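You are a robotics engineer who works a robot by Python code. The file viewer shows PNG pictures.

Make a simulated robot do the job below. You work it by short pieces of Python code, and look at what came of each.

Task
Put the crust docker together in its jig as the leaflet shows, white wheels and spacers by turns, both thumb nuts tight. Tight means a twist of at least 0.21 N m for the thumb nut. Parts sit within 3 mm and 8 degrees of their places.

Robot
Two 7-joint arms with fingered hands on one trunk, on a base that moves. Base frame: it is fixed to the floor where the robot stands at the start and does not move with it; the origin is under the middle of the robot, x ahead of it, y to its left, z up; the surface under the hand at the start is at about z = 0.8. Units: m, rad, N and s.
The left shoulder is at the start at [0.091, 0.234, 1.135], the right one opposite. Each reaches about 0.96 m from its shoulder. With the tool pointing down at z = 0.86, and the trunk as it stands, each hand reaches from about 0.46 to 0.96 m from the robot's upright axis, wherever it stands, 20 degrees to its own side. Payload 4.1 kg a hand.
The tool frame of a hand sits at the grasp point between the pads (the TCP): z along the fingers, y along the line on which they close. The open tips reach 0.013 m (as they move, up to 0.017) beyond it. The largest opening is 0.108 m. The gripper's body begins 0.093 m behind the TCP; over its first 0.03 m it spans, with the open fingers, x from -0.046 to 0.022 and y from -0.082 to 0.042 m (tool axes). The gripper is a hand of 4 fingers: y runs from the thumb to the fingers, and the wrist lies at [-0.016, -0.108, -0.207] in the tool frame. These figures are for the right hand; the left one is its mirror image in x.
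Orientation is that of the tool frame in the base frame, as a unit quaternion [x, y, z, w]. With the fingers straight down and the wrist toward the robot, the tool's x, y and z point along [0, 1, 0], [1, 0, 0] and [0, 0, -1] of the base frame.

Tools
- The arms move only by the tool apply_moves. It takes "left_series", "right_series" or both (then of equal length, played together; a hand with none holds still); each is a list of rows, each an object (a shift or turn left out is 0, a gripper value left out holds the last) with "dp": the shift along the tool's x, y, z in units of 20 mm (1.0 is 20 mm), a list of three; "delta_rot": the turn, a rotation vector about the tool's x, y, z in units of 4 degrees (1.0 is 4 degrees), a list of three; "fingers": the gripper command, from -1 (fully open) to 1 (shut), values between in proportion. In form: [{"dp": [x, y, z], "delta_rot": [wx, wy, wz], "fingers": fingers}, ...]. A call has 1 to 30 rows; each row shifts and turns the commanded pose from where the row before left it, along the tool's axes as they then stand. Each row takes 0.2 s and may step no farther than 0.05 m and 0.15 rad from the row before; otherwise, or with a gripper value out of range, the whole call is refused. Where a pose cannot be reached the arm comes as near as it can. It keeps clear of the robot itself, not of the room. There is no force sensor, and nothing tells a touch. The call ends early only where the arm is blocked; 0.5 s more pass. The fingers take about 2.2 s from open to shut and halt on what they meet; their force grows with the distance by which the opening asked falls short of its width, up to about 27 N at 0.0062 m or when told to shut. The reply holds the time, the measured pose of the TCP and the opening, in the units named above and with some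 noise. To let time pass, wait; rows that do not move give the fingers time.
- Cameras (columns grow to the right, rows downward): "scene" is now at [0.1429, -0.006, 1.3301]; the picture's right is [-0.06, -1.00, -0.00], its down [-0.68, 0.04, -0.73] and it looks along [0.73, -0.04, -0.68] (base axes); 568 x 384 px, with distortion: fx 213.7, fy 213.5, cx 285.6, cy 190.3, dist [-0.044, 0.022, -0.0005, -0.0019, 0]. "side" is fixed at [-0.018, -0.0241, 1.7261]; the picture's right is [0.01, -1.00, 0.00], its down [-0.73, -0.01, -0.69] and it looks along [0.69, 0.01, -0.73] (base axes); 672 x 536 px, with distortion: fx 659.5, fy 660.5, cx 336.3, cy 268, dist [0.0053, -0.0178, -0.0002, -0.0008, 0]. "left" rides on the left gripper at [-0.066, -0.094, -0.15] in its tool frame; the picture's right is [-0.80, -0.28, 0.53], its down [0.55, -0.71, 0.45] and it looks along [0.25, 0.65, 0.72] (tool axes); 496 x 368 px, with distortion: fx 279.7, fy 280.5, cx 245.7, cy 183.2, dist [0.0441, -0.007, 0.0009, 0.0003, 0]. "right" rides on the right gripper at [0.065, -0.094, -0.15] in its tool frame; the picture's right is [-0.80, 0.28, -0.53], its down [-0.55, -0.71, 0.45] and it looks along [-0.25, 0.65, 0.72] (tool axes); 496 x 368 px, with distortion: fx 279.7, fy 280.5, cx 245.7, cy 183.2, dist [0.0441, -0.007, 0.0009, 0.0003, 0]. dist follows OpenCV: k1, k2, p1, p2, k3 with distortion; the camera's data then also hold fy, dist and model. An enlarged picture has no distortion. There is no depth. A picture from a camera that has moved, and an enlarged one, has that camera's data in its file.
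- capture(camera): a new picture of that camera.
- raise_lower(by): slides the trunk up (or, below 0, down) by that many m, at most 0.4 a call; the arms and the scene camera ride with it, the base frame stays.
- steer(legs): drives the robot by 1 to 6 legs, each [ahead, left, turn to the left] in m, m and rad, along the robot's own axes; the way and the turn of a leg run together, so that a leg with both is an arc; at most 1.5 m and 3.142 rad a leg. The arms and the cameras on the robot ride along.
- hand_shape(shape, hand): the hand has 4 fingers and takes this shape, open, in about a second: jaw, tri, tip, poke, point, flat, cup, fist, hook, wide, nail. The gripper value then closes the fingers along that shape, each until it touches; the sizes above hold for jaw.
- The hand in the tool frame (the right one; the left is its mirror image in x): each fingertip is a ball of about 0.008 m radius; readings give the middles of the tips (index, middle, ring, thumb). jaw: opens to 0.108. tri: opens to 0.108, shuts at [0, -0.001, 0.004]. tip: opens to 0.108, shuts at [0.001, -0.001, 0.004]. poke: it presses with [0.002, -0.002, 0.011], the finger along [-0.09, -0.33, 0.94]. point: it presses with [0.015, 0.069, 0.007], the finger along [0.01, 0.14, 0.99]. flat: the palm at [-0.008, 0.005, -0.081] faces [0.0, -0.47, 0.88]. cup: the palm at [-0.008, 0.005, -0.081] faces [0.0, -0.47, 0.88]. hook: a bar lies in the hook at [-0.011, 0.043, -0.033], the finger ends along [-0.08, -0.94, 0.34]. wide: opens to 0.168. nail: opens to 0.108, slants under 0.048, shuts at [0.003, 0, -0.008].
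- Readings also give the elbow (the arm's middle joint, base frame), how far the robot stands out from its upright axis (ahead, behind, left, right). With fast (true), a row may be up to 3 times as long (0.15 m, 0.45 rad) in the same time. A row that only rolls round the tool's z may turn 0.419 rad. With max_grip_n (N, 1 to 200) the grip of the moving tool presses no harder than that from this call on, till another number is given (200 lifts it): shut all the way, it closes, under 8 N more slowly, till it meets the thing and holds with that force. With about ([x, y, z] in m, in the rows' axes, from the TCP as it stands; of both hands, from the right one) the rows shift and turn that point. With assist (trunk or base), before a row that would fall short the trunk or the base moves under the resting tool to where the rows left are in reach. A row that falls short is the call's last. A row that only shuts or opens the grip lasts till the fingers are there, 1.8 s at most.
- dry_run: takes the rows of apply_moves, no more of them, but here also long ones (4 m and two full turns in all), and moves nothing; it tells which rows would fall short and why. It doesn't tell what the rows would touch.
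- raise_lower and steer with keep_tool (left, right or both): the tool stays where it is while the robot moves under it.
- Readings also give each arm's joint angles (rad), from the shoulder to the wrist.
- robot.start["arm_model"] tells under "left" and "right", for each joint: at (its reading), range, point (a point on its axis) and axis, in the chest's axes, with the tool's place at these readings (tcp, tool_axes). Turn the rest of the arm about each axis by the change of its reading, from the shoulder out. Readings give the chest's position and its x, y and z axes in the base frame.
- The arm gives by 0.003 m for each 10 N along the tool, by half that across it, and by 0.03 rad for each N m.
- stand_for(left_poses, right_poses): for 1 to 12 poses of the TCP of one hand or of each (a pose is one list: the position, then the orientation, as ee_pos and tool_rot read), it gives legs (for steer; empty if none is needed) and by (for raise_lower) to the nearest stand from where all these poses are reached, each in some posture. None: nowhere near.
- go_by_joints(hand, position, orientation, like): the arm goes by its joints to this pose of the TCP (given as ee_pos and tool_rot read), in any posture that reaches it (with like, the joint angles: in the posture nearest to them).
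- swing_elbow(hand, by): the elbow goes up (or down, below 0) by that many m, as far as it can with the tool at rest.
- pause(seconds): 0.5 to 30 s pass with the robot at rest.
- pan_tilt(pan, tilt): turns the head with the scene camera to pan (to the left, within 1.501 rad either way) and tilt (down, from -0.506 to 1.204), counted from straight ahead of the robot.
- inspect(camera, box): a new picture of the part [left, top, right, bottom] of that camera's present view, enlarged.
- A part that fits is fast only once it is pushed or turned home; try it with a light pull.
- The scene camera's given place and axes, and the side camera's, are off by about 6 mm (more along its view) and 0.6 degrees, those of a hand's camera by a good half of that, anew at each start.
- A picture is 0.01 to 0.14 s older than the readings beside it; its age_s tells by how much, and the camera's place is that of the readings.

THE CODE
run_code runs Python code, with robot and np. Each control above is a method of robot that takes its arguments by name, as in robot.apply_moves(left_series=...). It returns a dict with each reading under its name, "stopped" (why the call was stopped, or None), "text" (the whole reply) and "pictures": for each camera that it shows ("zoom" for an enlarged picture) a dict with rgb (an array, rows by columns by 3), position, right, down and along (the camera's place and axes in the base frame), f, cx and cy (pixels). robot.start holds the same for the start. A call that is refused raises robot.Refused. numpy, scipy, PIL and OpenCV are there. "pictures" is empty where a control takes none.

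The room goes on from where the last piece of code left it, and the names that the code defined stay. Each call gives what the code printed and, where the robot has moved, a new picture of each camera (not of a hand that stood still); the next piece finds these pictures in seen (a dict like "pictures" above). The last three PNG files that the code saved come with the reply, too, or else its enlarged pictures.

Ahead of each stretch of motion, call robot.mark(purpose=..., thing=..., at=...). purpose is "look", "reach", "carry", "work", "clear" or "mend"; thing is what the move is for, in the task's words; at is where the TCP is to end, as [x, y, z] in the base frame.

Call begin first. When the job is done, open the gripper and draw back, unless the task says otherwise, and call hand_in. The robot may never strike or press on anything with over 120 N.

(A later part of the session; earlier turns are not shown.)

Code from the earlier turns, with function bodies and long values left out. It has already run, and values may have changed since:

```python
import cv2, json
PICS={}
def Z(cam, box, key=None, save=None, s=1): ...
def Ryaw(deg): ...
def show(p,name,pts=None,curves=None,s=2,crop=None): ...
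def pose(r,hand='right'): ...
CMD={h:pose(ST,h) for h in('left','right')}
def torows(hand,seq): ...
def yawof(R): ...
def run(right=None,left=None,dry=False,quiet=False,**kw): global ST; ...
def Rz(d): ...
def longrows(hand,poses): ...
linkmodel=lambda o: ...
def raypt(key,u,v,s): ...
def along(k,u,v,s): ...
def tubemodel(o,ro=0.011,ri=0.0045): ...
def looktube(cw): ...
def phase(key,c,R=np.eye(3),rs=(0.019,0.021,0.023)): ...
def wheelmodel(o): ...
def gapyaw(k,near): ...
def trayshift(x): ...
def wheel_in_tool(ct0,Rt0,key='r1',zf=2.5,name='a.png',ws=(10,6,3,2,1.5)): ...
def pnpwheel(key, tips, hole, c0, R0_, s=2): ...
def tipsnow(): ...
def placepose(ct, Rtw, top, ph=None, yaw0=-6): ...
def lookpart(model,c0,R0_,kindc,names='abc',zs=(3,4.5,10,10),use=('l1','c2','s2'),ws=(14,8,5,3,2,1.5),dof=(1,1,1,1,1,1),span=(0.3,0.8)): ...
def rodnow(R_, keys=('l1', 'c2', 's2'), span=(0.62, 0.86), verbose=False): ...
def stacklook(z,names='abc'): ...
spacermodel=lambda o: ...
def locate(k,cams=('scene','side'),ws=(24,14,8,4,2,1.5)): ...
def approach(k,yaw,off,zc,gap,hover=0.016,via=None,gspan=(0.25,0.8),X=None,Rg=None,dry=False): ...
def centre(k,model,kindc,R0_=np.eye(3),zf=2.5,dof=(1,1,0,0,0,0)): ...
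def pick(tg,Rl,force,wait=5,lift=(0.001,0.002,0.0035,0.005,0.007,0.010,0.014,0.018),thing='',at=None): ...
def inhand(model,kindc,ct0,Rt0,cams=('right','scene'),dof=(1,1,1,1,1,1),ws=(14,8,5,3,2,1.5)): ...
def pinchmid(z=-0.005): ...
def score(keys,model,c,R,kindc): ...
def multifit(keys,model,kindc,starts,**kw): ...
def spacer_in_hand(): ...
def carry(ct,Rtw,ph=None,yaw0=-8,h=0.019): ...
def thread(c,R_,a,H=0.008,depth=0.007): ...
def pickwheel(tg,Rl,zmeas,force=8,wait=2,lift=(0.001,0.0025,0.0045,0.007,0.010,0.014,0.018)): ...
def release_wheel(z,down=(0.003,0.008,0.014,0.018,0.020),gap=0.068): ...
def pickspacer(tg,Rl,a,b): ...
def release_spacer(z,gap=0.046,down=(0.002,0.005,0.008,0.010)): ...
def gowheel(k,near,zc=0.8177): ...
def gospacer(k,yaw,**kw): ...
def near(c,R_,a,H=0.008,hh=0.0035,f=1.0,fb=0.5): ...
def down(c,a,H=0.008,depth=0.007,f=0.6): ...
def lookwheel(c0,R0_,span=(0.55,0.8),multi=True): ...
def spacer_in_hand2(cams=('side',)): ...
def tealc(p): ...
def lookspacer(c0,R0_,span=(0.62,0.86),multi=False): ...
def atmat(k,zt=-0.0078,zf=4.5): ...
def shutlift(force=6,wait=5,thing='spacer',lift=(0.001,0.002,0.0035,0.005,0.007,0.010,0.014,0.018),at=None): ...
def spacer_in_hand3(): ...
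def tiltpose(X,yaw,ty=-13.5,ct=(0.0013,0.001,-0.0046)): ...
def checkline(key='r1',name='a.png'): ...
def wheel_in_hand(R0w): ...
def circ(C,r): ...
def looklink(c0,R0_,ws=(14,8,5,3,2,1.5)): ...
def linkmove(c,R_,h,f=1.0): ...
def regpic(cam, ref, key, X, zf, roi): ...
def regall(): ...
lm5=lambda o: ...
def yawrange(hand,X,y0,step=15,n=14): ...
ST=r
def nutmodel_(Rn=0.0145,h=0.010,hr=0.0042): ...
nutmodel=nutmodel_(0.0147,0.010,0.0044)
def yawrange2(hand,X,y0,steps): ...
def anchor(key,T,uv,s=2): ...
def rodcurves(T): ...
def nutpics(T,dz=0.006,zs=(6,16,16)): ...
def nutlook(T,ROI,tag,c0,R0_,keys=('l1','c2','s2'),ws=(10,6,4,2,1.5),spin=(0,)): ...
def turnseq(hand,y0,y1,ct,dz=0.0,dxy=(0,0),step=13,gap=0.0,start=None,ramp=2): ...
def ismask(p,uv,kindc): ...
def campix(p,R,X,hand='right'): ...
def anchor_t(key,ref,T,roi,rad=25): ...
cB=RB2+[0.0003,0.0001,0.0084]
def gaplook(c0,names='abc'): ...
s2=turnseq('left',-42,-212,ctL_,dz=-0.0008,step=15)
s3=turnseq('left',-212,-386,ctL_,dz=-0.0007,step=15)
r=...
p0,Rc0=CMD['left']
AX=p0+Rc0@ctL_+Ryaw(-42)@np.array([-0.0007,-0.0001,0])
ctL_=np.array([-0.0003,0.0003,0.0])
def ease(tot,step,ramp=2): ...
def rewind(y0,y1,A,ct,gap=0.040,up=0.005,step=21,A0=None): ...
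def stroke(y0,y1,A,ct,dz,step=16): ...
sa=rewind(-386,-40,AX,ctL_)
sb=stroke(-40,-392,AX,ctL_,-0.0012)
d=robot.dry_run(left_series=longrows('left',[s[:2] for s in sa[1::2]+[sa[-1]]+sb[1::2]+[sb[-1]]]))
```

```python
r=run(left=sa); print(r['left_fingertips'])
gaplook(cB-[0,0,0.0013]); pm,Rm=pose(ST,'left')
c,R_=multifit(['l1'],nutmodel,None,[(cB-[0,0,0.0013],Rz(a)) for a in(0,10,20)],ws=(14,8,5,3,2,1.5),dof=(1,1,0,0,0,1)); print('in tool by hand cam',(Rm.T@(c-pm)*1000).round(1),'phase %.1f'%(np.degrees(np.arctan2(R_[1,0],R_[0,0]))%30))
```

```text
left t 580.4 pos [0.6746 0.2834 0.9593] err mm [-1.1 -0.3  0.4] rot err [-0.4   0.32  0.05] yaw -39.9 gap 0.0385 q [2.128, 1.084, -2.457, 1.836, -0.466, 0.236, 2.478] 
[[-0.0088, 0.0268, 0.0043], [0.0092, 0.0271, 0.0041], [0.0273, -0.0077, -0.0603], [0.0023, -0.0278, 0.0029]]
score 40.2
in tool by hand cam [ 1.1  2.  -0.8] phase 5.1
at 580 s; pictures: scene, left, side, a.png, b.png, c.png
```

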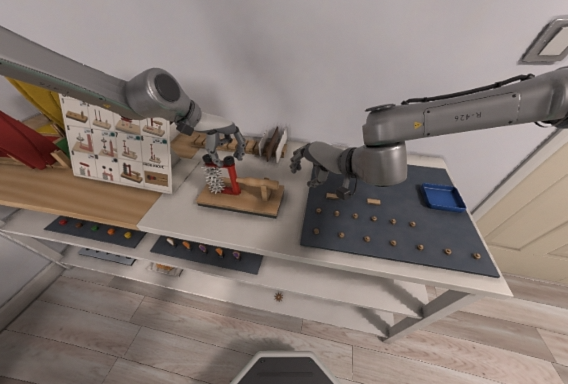

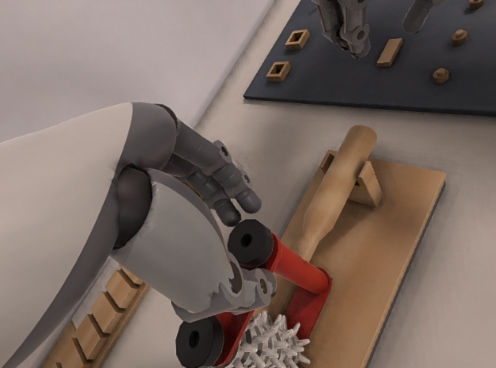

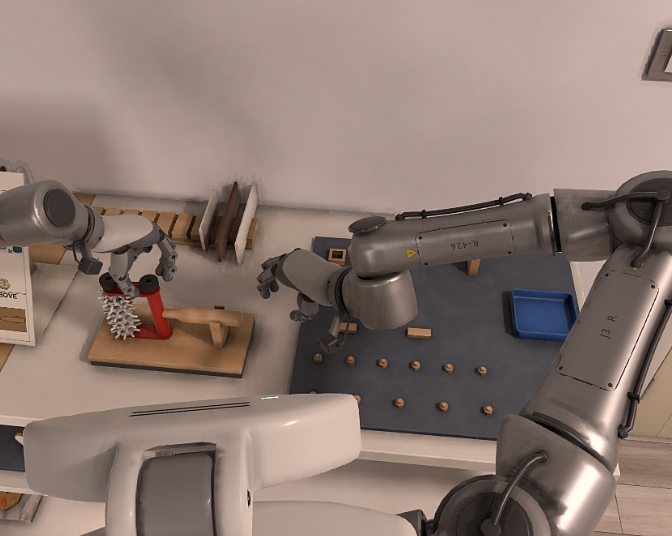

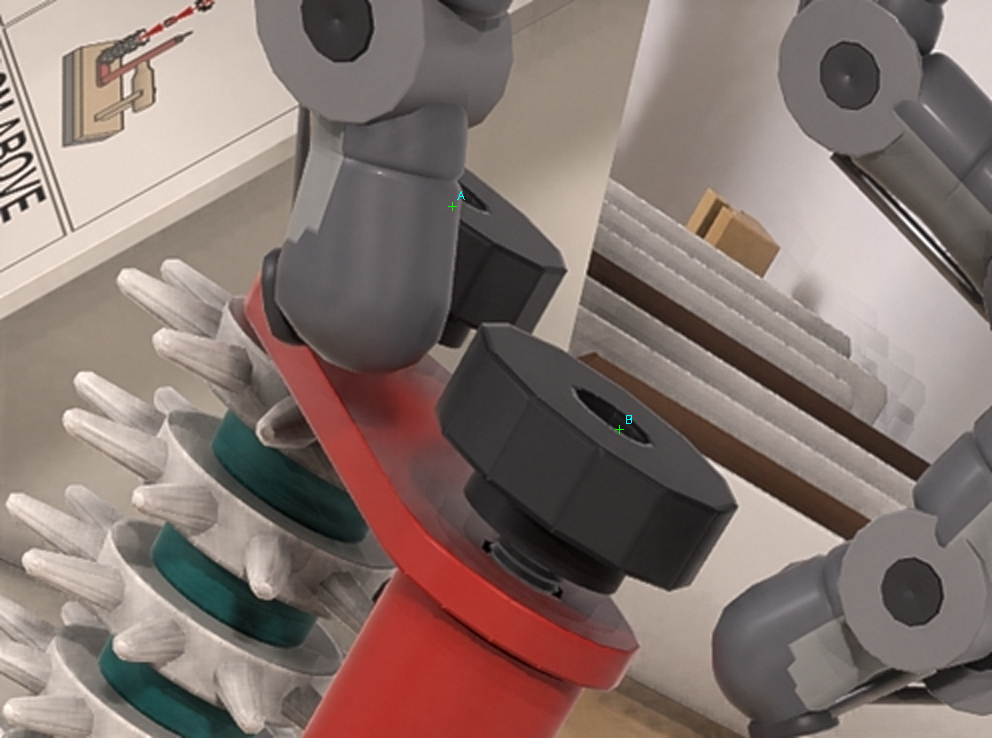

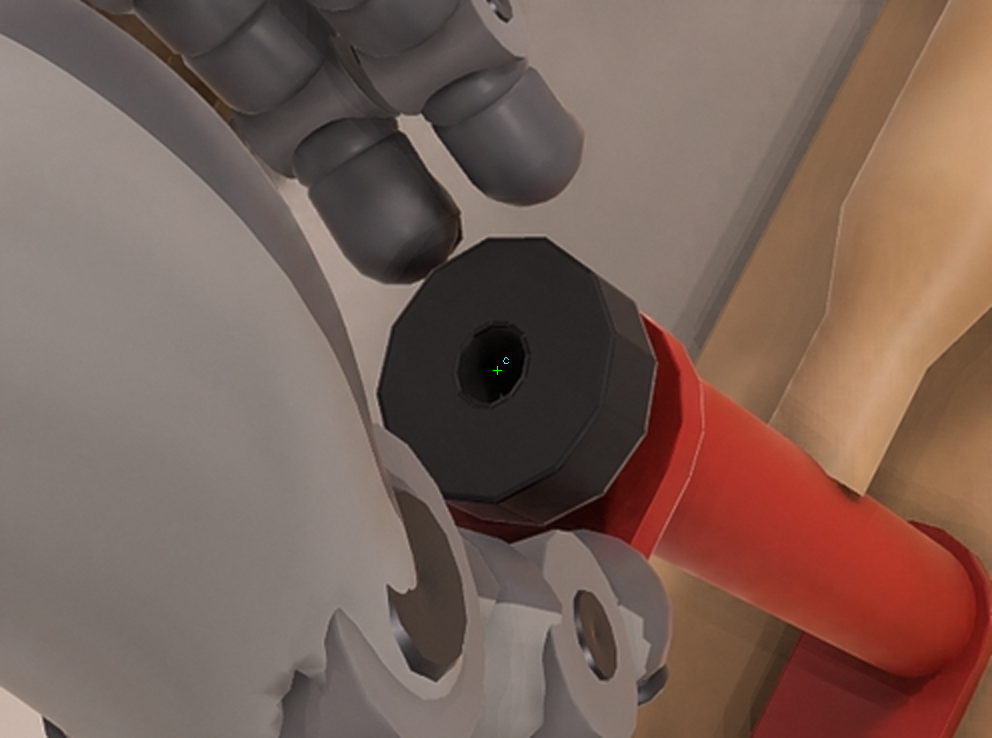

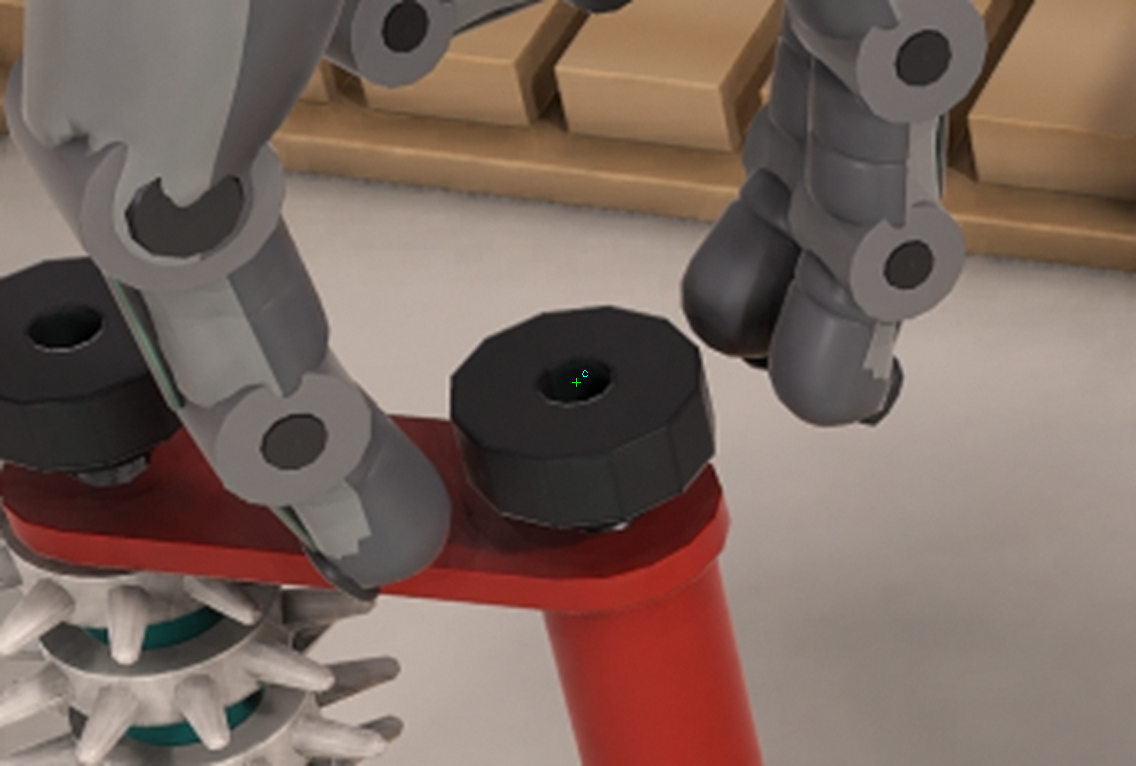

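```python
sb=stroke(-40,-392,AX,ctL_,-0.0012)
r=run(left=sb,max_grip_n=10); print(r['left_fingertips']); AX=AX+[0,0,-0.0012]
gaplook(cB-[0,0,0.0026])
```

```text
left t 586.9 pos [0.6748 0.284  0.9579] err mm [-0.9  0.3  0.2] rot err [ 0.   0.  -0.1] yaw -32.1 gap 0.0206 q [1.782, 1.204, -1.813, 1.78, -1.396, 0.607, -2.922] 
[[-0.0099, 0.0172, 0.0042], [0.0085, 0.0169, 0.0045], [0.0266, -0.0035, -0.0711], [0.0008, -0.0204, 0.0025]]
at 587 s; pictures: scene, left, side, a.png, b.png, c.png
```

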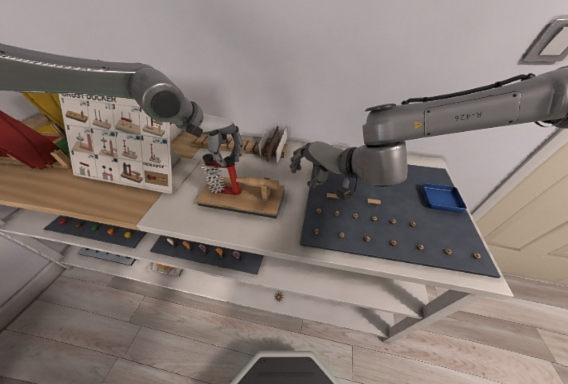

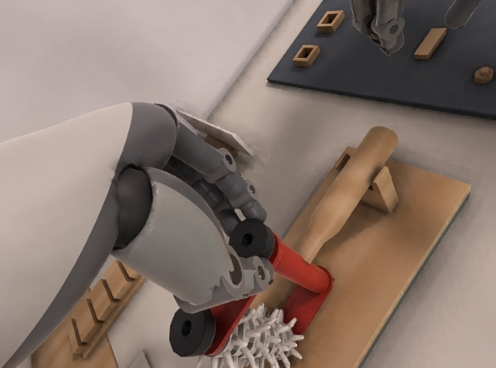

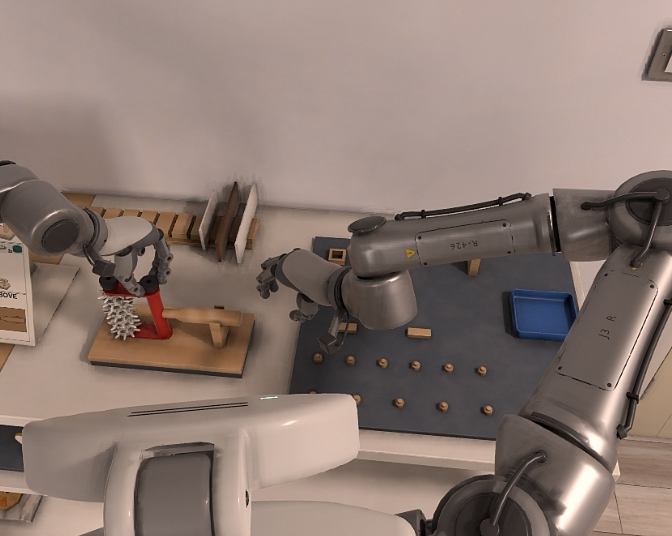

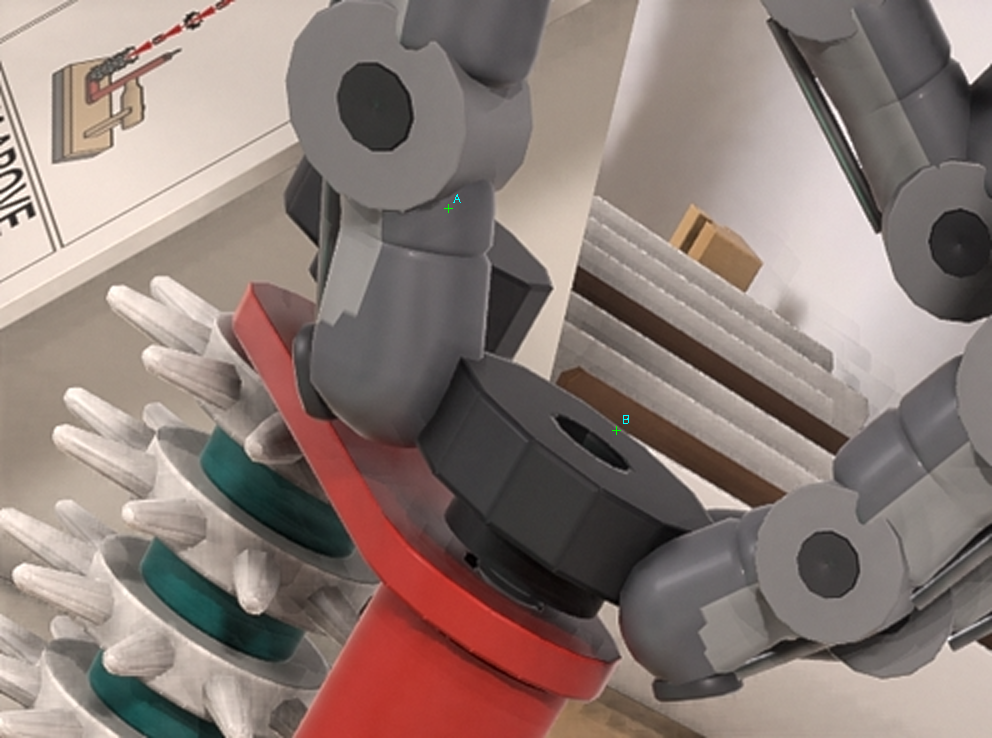

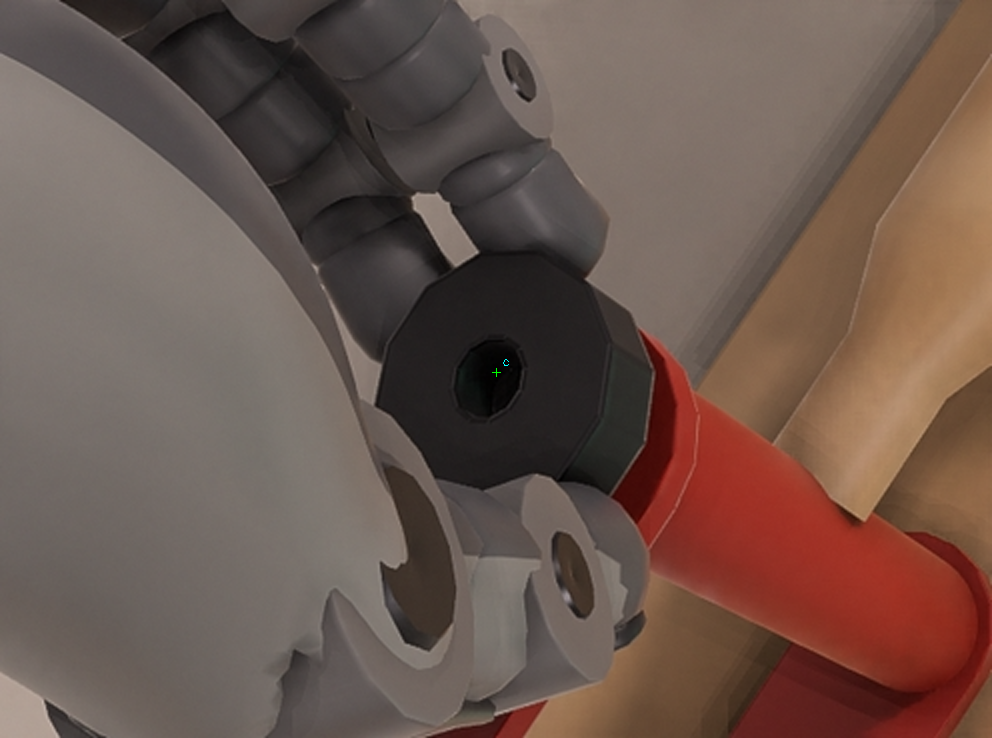

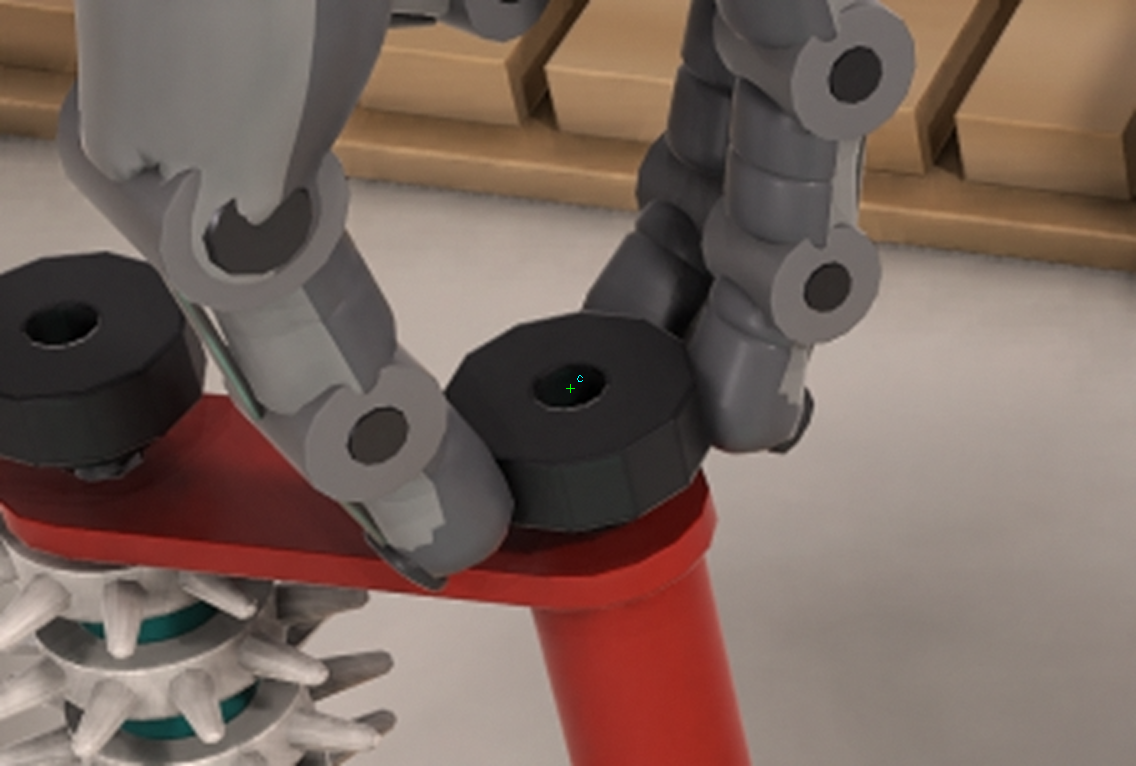

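```python
def phase(c0,keys=('l1',)):
    c,R_=multifit(list(keys),nutmodel,None,[(c0,Rz(a)) for a in(0,7,15,22)],ws=(14,8,5,3,2,1.5),dof=(1,1,0,0,0,1)); pm,Rm=pose(ST,'left')
    ph=np.degrees(np.arctan2(R_[1,0],R_[0,0]))
    print('in tool',(Rm.T@(c-pm)*1000).round(1),'phase %.1f'%(ph%30),'phase in hand %.1f'%((ph-yawof(Rm))%30)); return c,R_
phase(cB-[0,0,0.0023])
r=run(left=rewind(-392,-40,AX,ctL_)); print(r['left_fingertips'])
gaplook(cB-[0,0,0.0023]); phase(cB-[0,0,0.0023]); PICS['r1B2']=PICS['r1']; show(PICS['r1'],'d.png')
r=run(left=stroke(-40,-392,AX,ctL_,-0.0011),max_grip_n=10); print(r['left_fingertips']); AX=AX+[0,0,-0.0011]
gaplook(cB-[0,0,0.0035]); phase(cB-[0,0,0.0035]); show(PICS['r1B2'],'c.png')
```

```text
score 34.6
in tool [ 0.8  1.  -1.2] phase 10.9 phase in hand 13.0
left t 592.4 pos [0.6751 0.284  0.9581] err mm [-0.6  0.3  0.4] rot err [-0.41  0.06  0.05] yaw -39.9 gap 0.0387 q [2.142, 1.079, -2.478, 1.847, -0.429, 0.218, 2.445] 
[[-0.0094, 0.0287, 0.0049], [0.009, 0.0279, 0.0036], [0.0267, -0.0075, -0.0596], [0.0021, -0.0296, 0.003]]
score 45.5
in tool [ 0.8  1.4 -1. ] phase 17.1 phase in hand 27.1
left t 598.7 pos [0.6747 0.2838 0.9562] err mm [-1.   0.1 -0.4] rot err [ 0.    0.   -0.36] yaw -32.4 gap 0.0212 q [1.77, 1.204, -1.801, 1.778, -1.398, 0.611, -2.929] 
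[[-0.0102, 0.0173, 0.0051], [0.0096, 0.0182, 0.0036], [0.0266, -0.004, -0.0709], [0.0011, -0.0203, 0.003]]
score 48.0
in tool [ 0.1  0.6 -1.7] phase 17.7 phase in hand 20.0
at 599 s; pictures: scene, side, a.png, b.png, c.png
```

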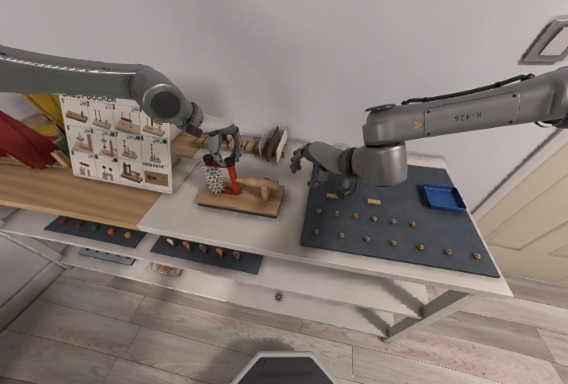

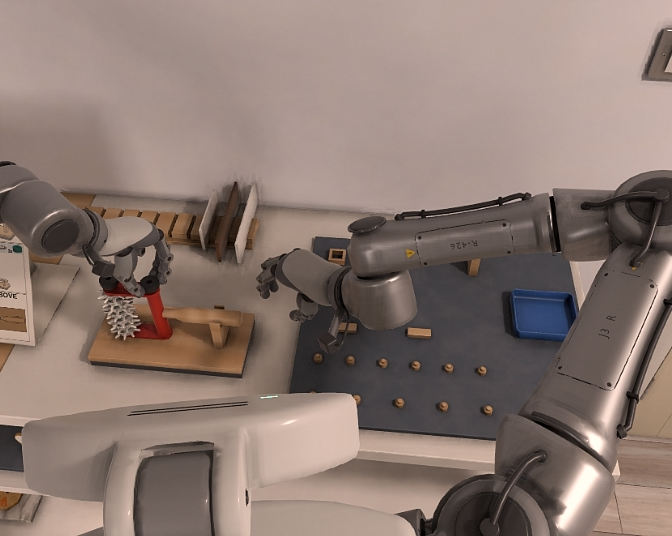

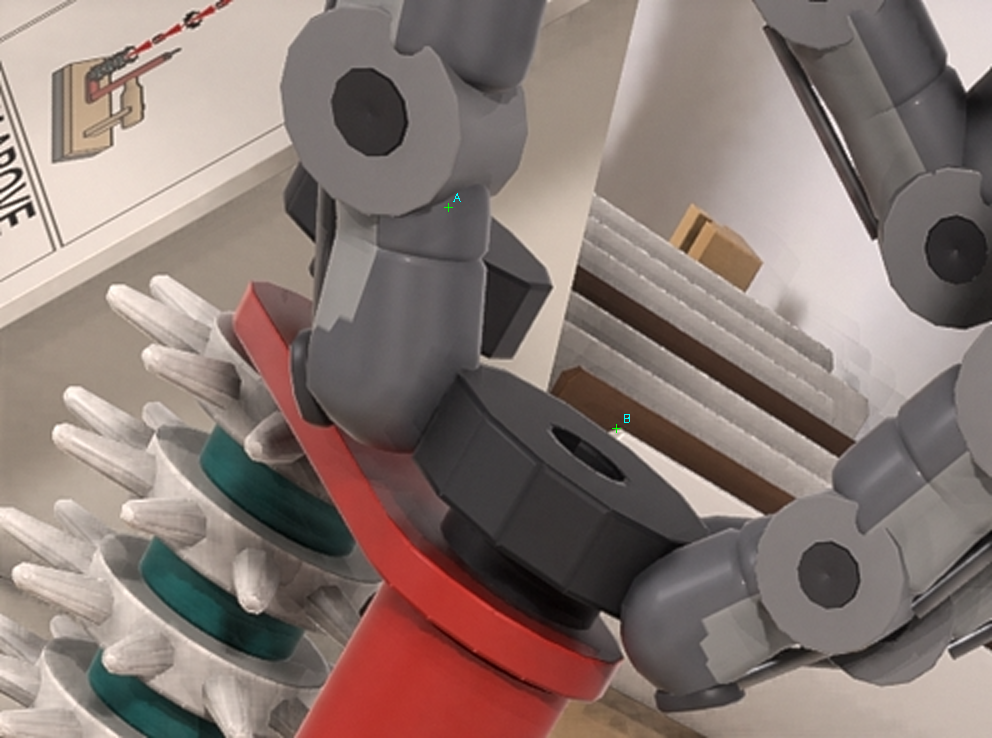

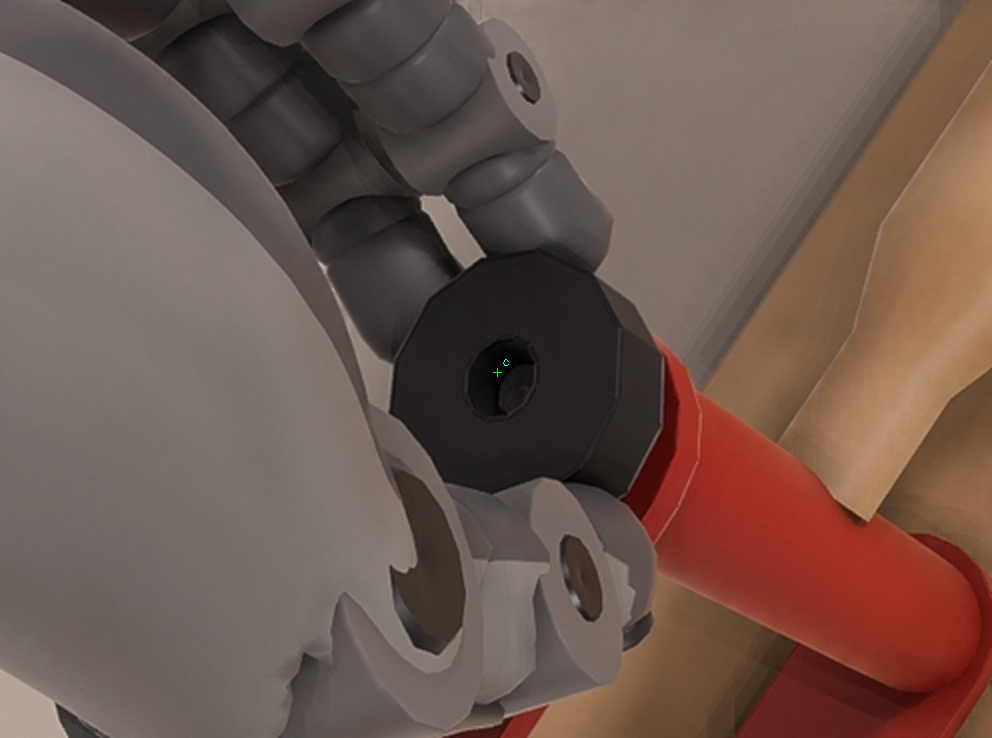

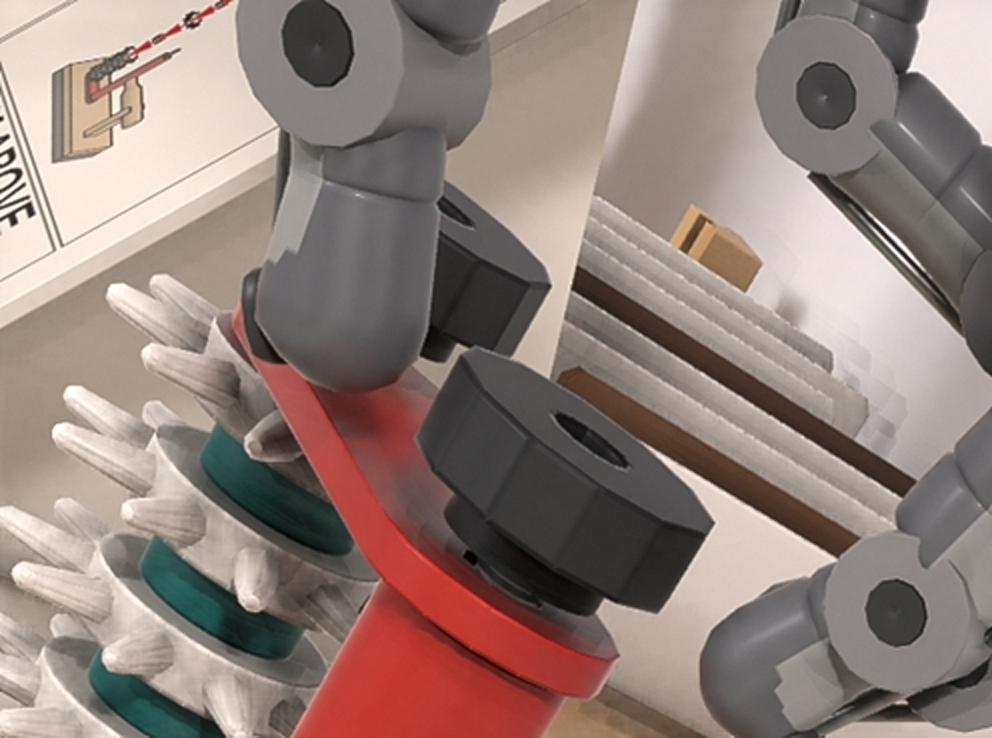

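```python
r=run(left=rewind(-392,-40,AX,ctL_)); print(r['left_fingertips'])
gaplook(cB-[0,0,0.0036]); phase(cB-[0,0,0.0036]); PICS['r1B3']=PICS['r1']
JB=[60,270,280,390]
Z('side',JB,'jig0')
r=run(left=stroke(-40,-160,AX,ctL_,-0.0003,step=14),max_grip_n=10); print(r['left_fingertips']); AX=AX+[0,0,-0.0003]
gaplook(cB-[0,0,0.004]); phase(cB-[0,0,0.004]); show(PICS['r1B3'],'c.png')
def jigmove():
    p=Z('side',JB,'jig1'); q=PICS['jig0']; g=lambda a: cv2.cvtColor(a['rgb'],cv2.COLOR_RGB2GRAY).astype('float32'); out=[]
    for u,v in((88,360),(243,376),(254,315)):
        x,y=int((u-JB[0])*p['rgb'].shape[1]/(JB[2]-JB[0])),int((v-JB[1])*p['rgb'].shape[1]/(JB[2]-JB[0])); T=g(q)[y-18:y+18,x-18:x+18]; m=cv2.matchTemplate(g(p)[y-34:y+34,x-34:x+34],T,cv2.TM_CCOEFF_NORMED)
        _,mx,_,(a,b)=cv2.minMaxLoc(m); out.append((a-16,b-16,round(mx,2)))
    print('jig corners moved (px, about 0.6 mm each)',out)
jigmove()
```

```text
left t 604.1 pos [0.675  0.284  0.9561] err mm [-0.7  0.3 -0.5] rot err [-0.25  0.26  0.05] yaw -39.9 gap 0.0396 q [2.126, 1.082, -2.463, 1.838, -0.459, 0.225, 2.468] 
[[-0.01, 0.0277, 0.0044], [0.0087, 0.0287, 0.004], [0.0273, -0.008, -0.0601], [0.0026, -0.0284, 0.0031]]
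score 45.0
in tool [ 0.   1.  -1.7] phase 20.0 phase in hand 29.9
left t 607.6 pos [0.6762 0.2825 0.9574] err mm [ 0.  -0.6  1.1] rot err [-0.47  0.33 -0.21] yaw -160.2 gap 0.0202 q [1.761, 0.728, -1.984, 1.035, -0.565, 1.744, 0.66] 
[[-0.0098, 0.0166, 0.0045], [0.0094, 0.0171, 0.0037], [0.0269, -0.0038, -0.0708], [0.0015, -0.0222, 0.0029]]
score 43.4
in tool [-1.2  1.4  0. ] phase 21.4 phase in hand 1.6
jig corners moved (px, about 0.6 mm each) [(0, 0, 1.0), (0, 0, 1.0), (0, 0, 0.99)]
at 608 s; pictures: scene, left, side, a.png, b.png, c.png
```

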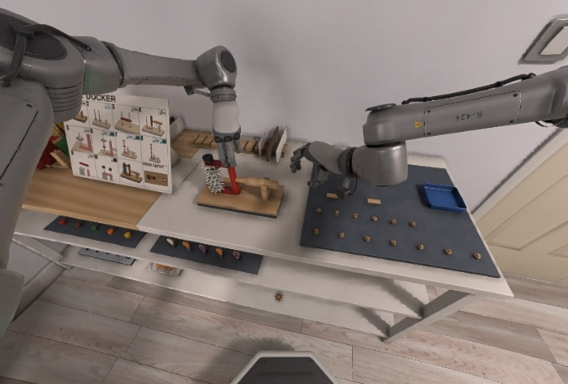

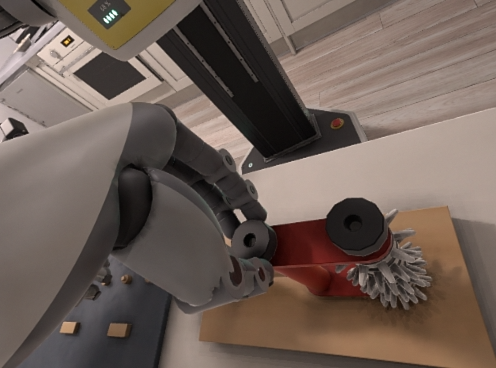

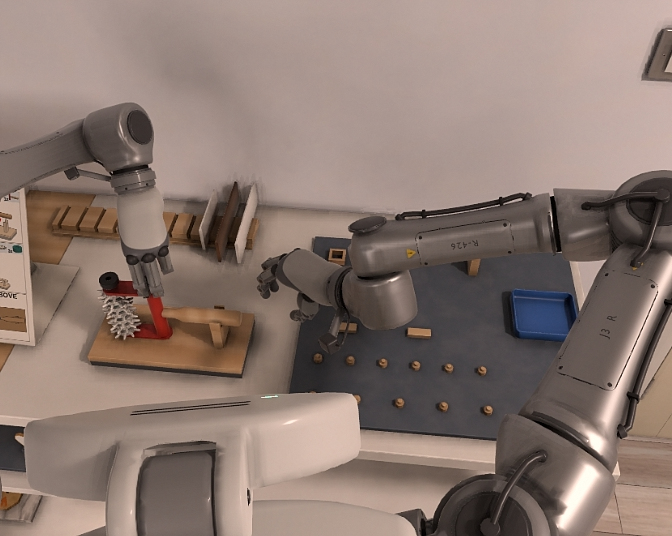

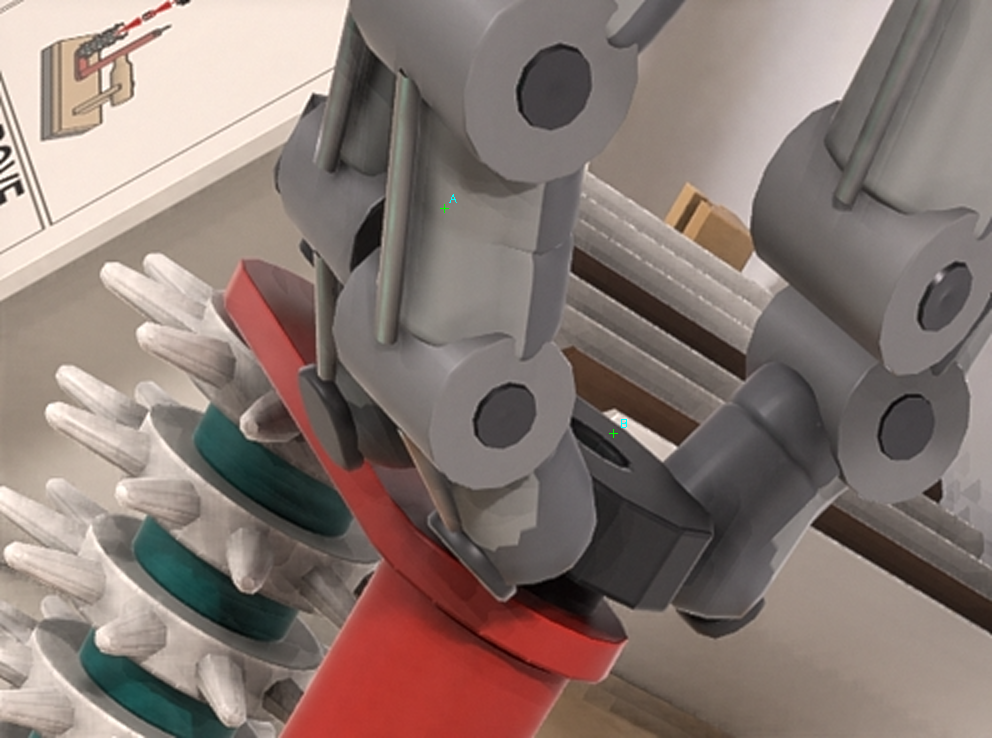

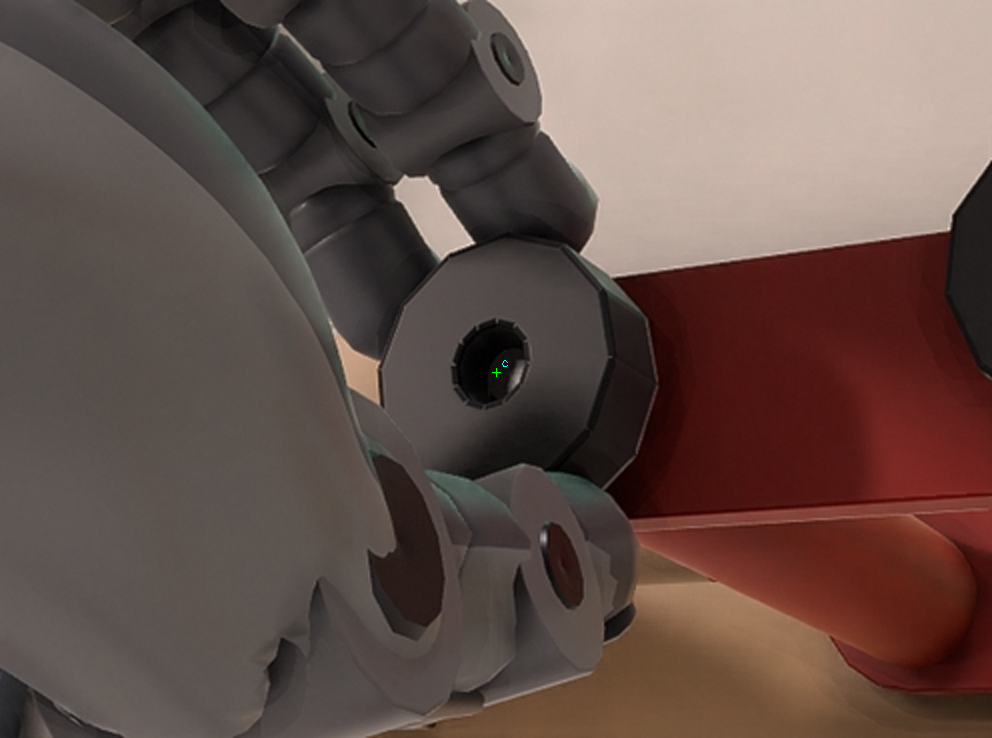

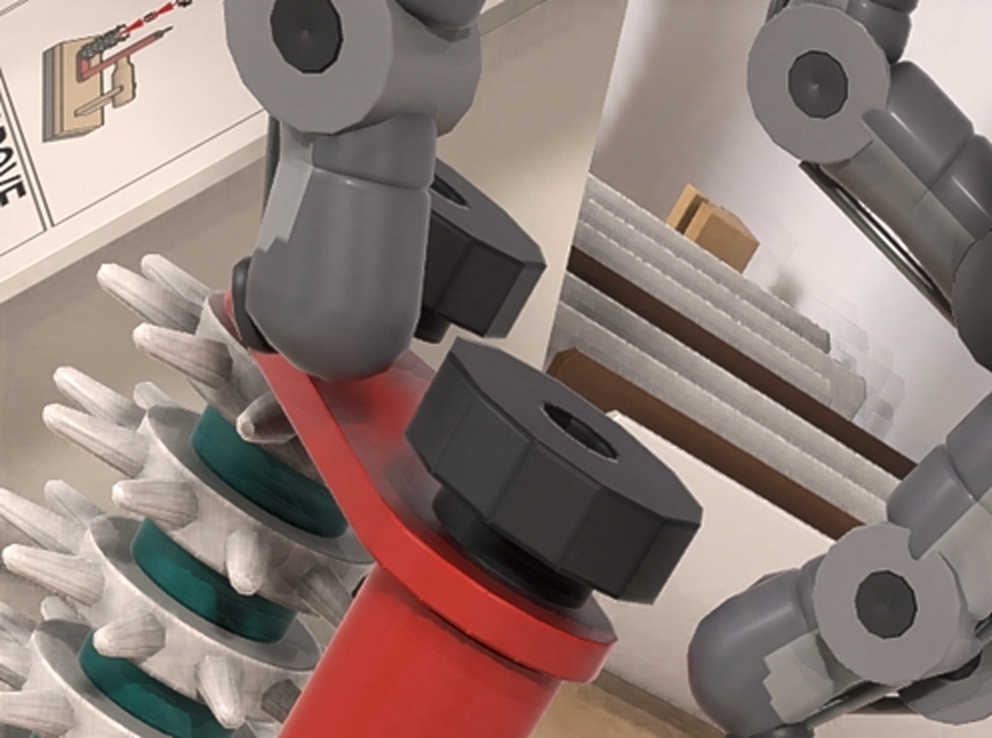

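```python
def turnon(y0,y1,dz,step=10,**kw):
    global AX
    r=run(left=stroke(y0,y1,AX,ctL_,dz,step=step)[1:],**kw); print(r['left_fingertips']); AX=AX+[0,0,dz]; return r
turnon(-160,-205,-0.0001)
gaplook(cB-[0,0,0.004]); phase(cB-[0,0,0.004]); jigmove()
```

```text
left t 609.5 pos [0.6751 0.2824 0.9577] err mm [-0.8 -0.5  1.5] rot err [-0.12  0.19  0.09] yaw 155.1 gap 0.0191 q [1.84, 0.621, -1.998, 1.058, -0.904, 1.88, 0.033] 
[[-0.0098, 0.0166, 0.0045], [0.0094, 0.0171, 0.0037], [0.0269, -0.0038, -0.0708], [0.0017, -0.0214, 0.002]]
score 45.5
in tool [-1.9  2.5  0.3] phase 6.0 phase in hand 0.9
jig corners moved (px, about 0.6 mm each) [(0, 0, 1.0), (0, 0, 1.0), (0, 0, 0.99)]
at 610 s; pictures: scene, left, side, a.png, b.png, c.png
```

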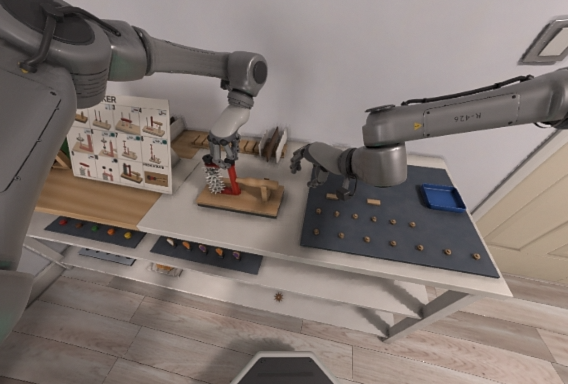

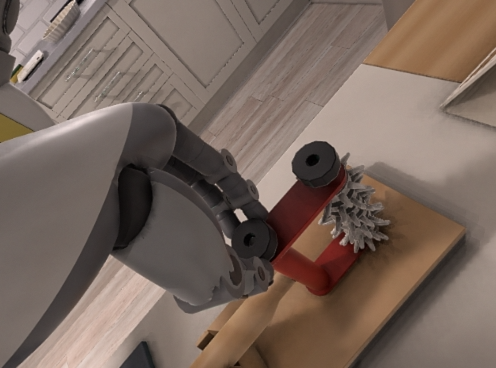

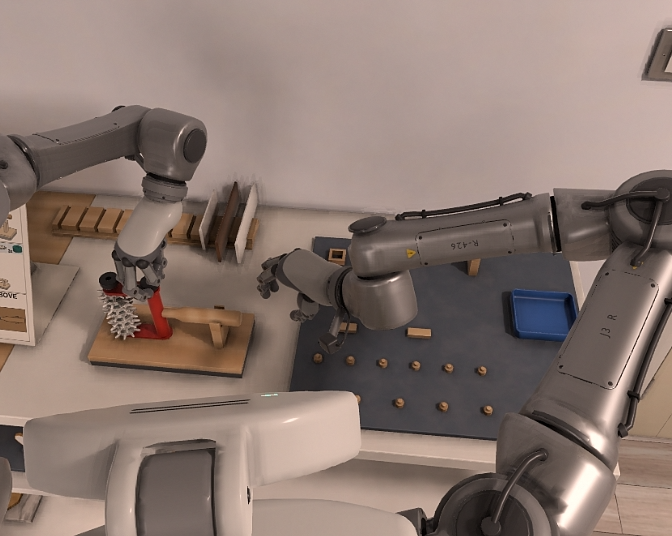

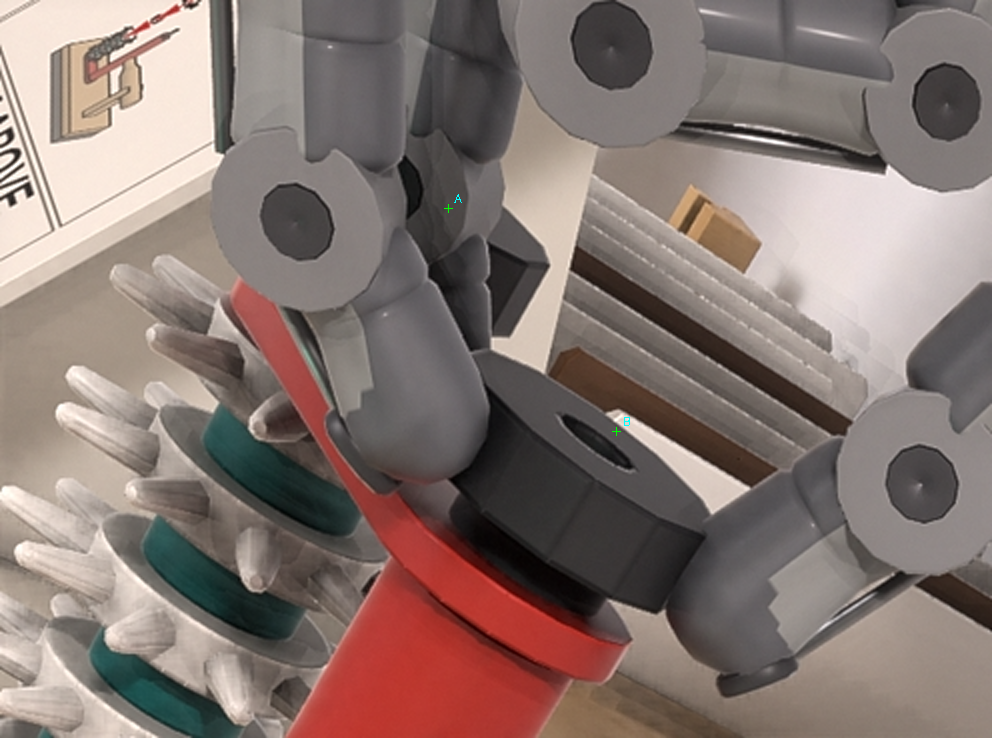

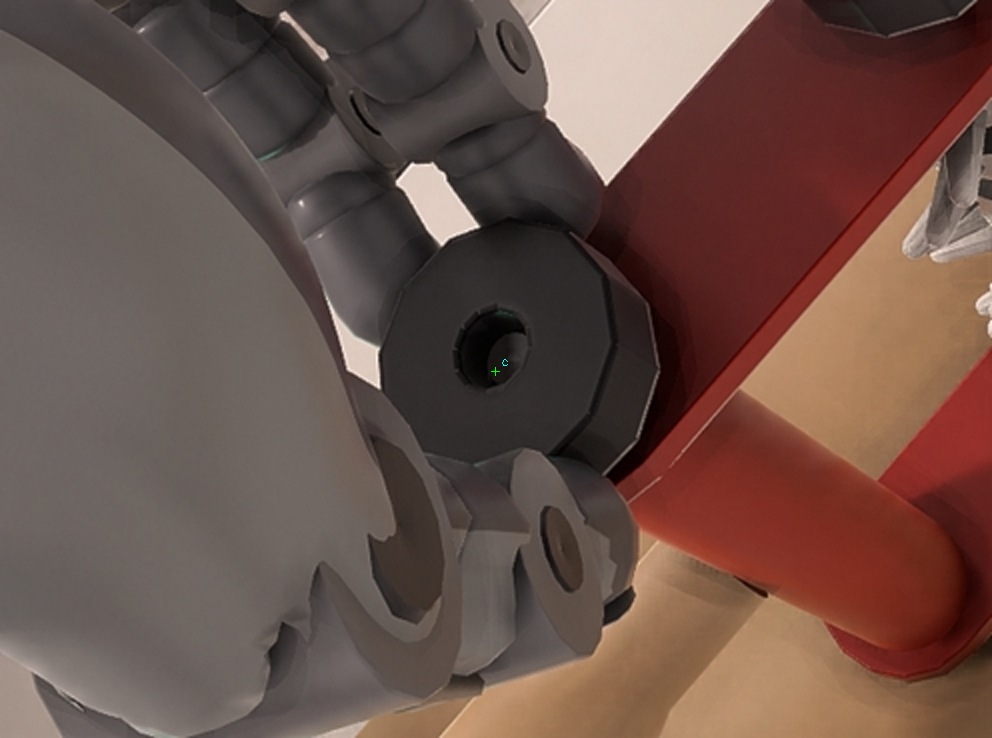

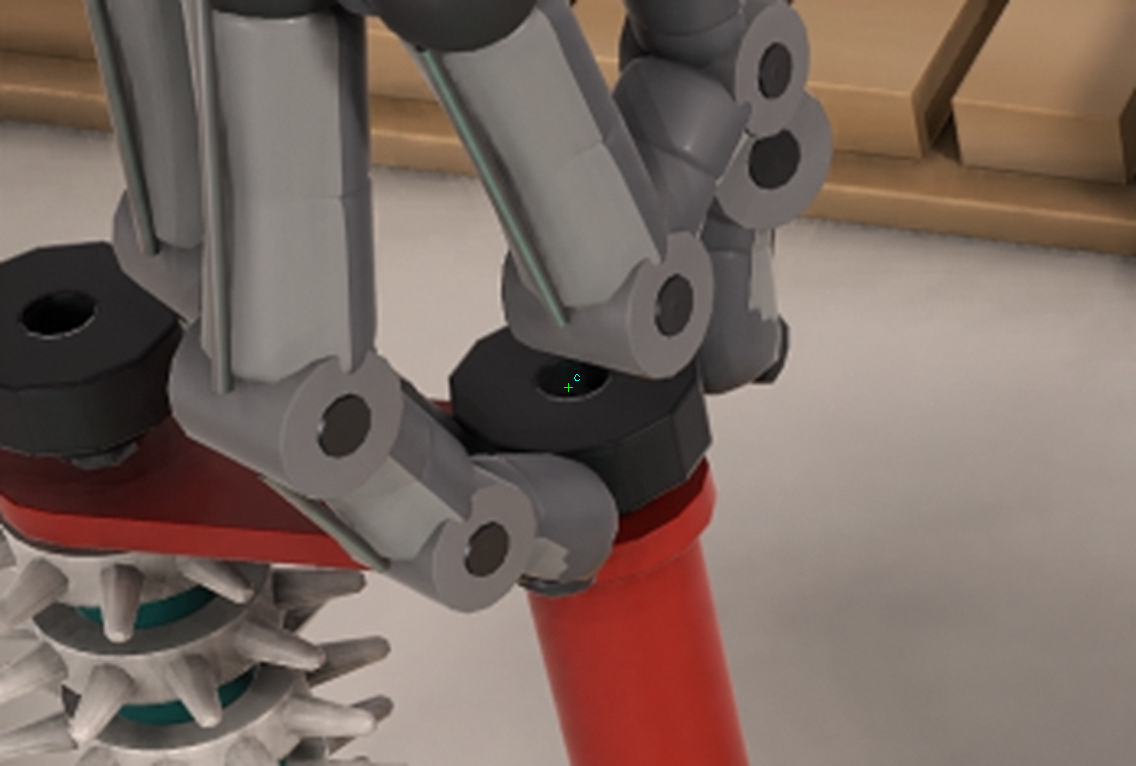

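```python
turnon(-205,-280,-0.0001,step=13)
gaplook(cB-[0,0,0.0043]); phase(cB-[0,0,0.0043]); jigmove()
```

```text
left t 611.6 pos [0.675  0.2822 0.9576] err mm [-0.4 -0.8  1.5] rot err [-0.11  0.01  0.13] yaw 80.1 gap 0.0206 q [1.998, 0.724, -1.962, 1.552, -1.494, 1.574, -0.791] 
[[-0.0098, 0.0166, 0.0045], [0.0094, 0.0171, 0.0037], [0.0269, -0.0038, -0.0708], [0.0017, -0.0214, 0.002]]
score 39.6
in tool [-0.5  1.9  0.5] phase 27.6 phase in hand 7.5
jig corners moved (px, about 0.6 mm each) [(0, 0, 1.0), (0, 0, 1.0), (0, 0, 0.99)]
at 612 s; pictures: scene, left, side, a.png, b.png, c.png
```

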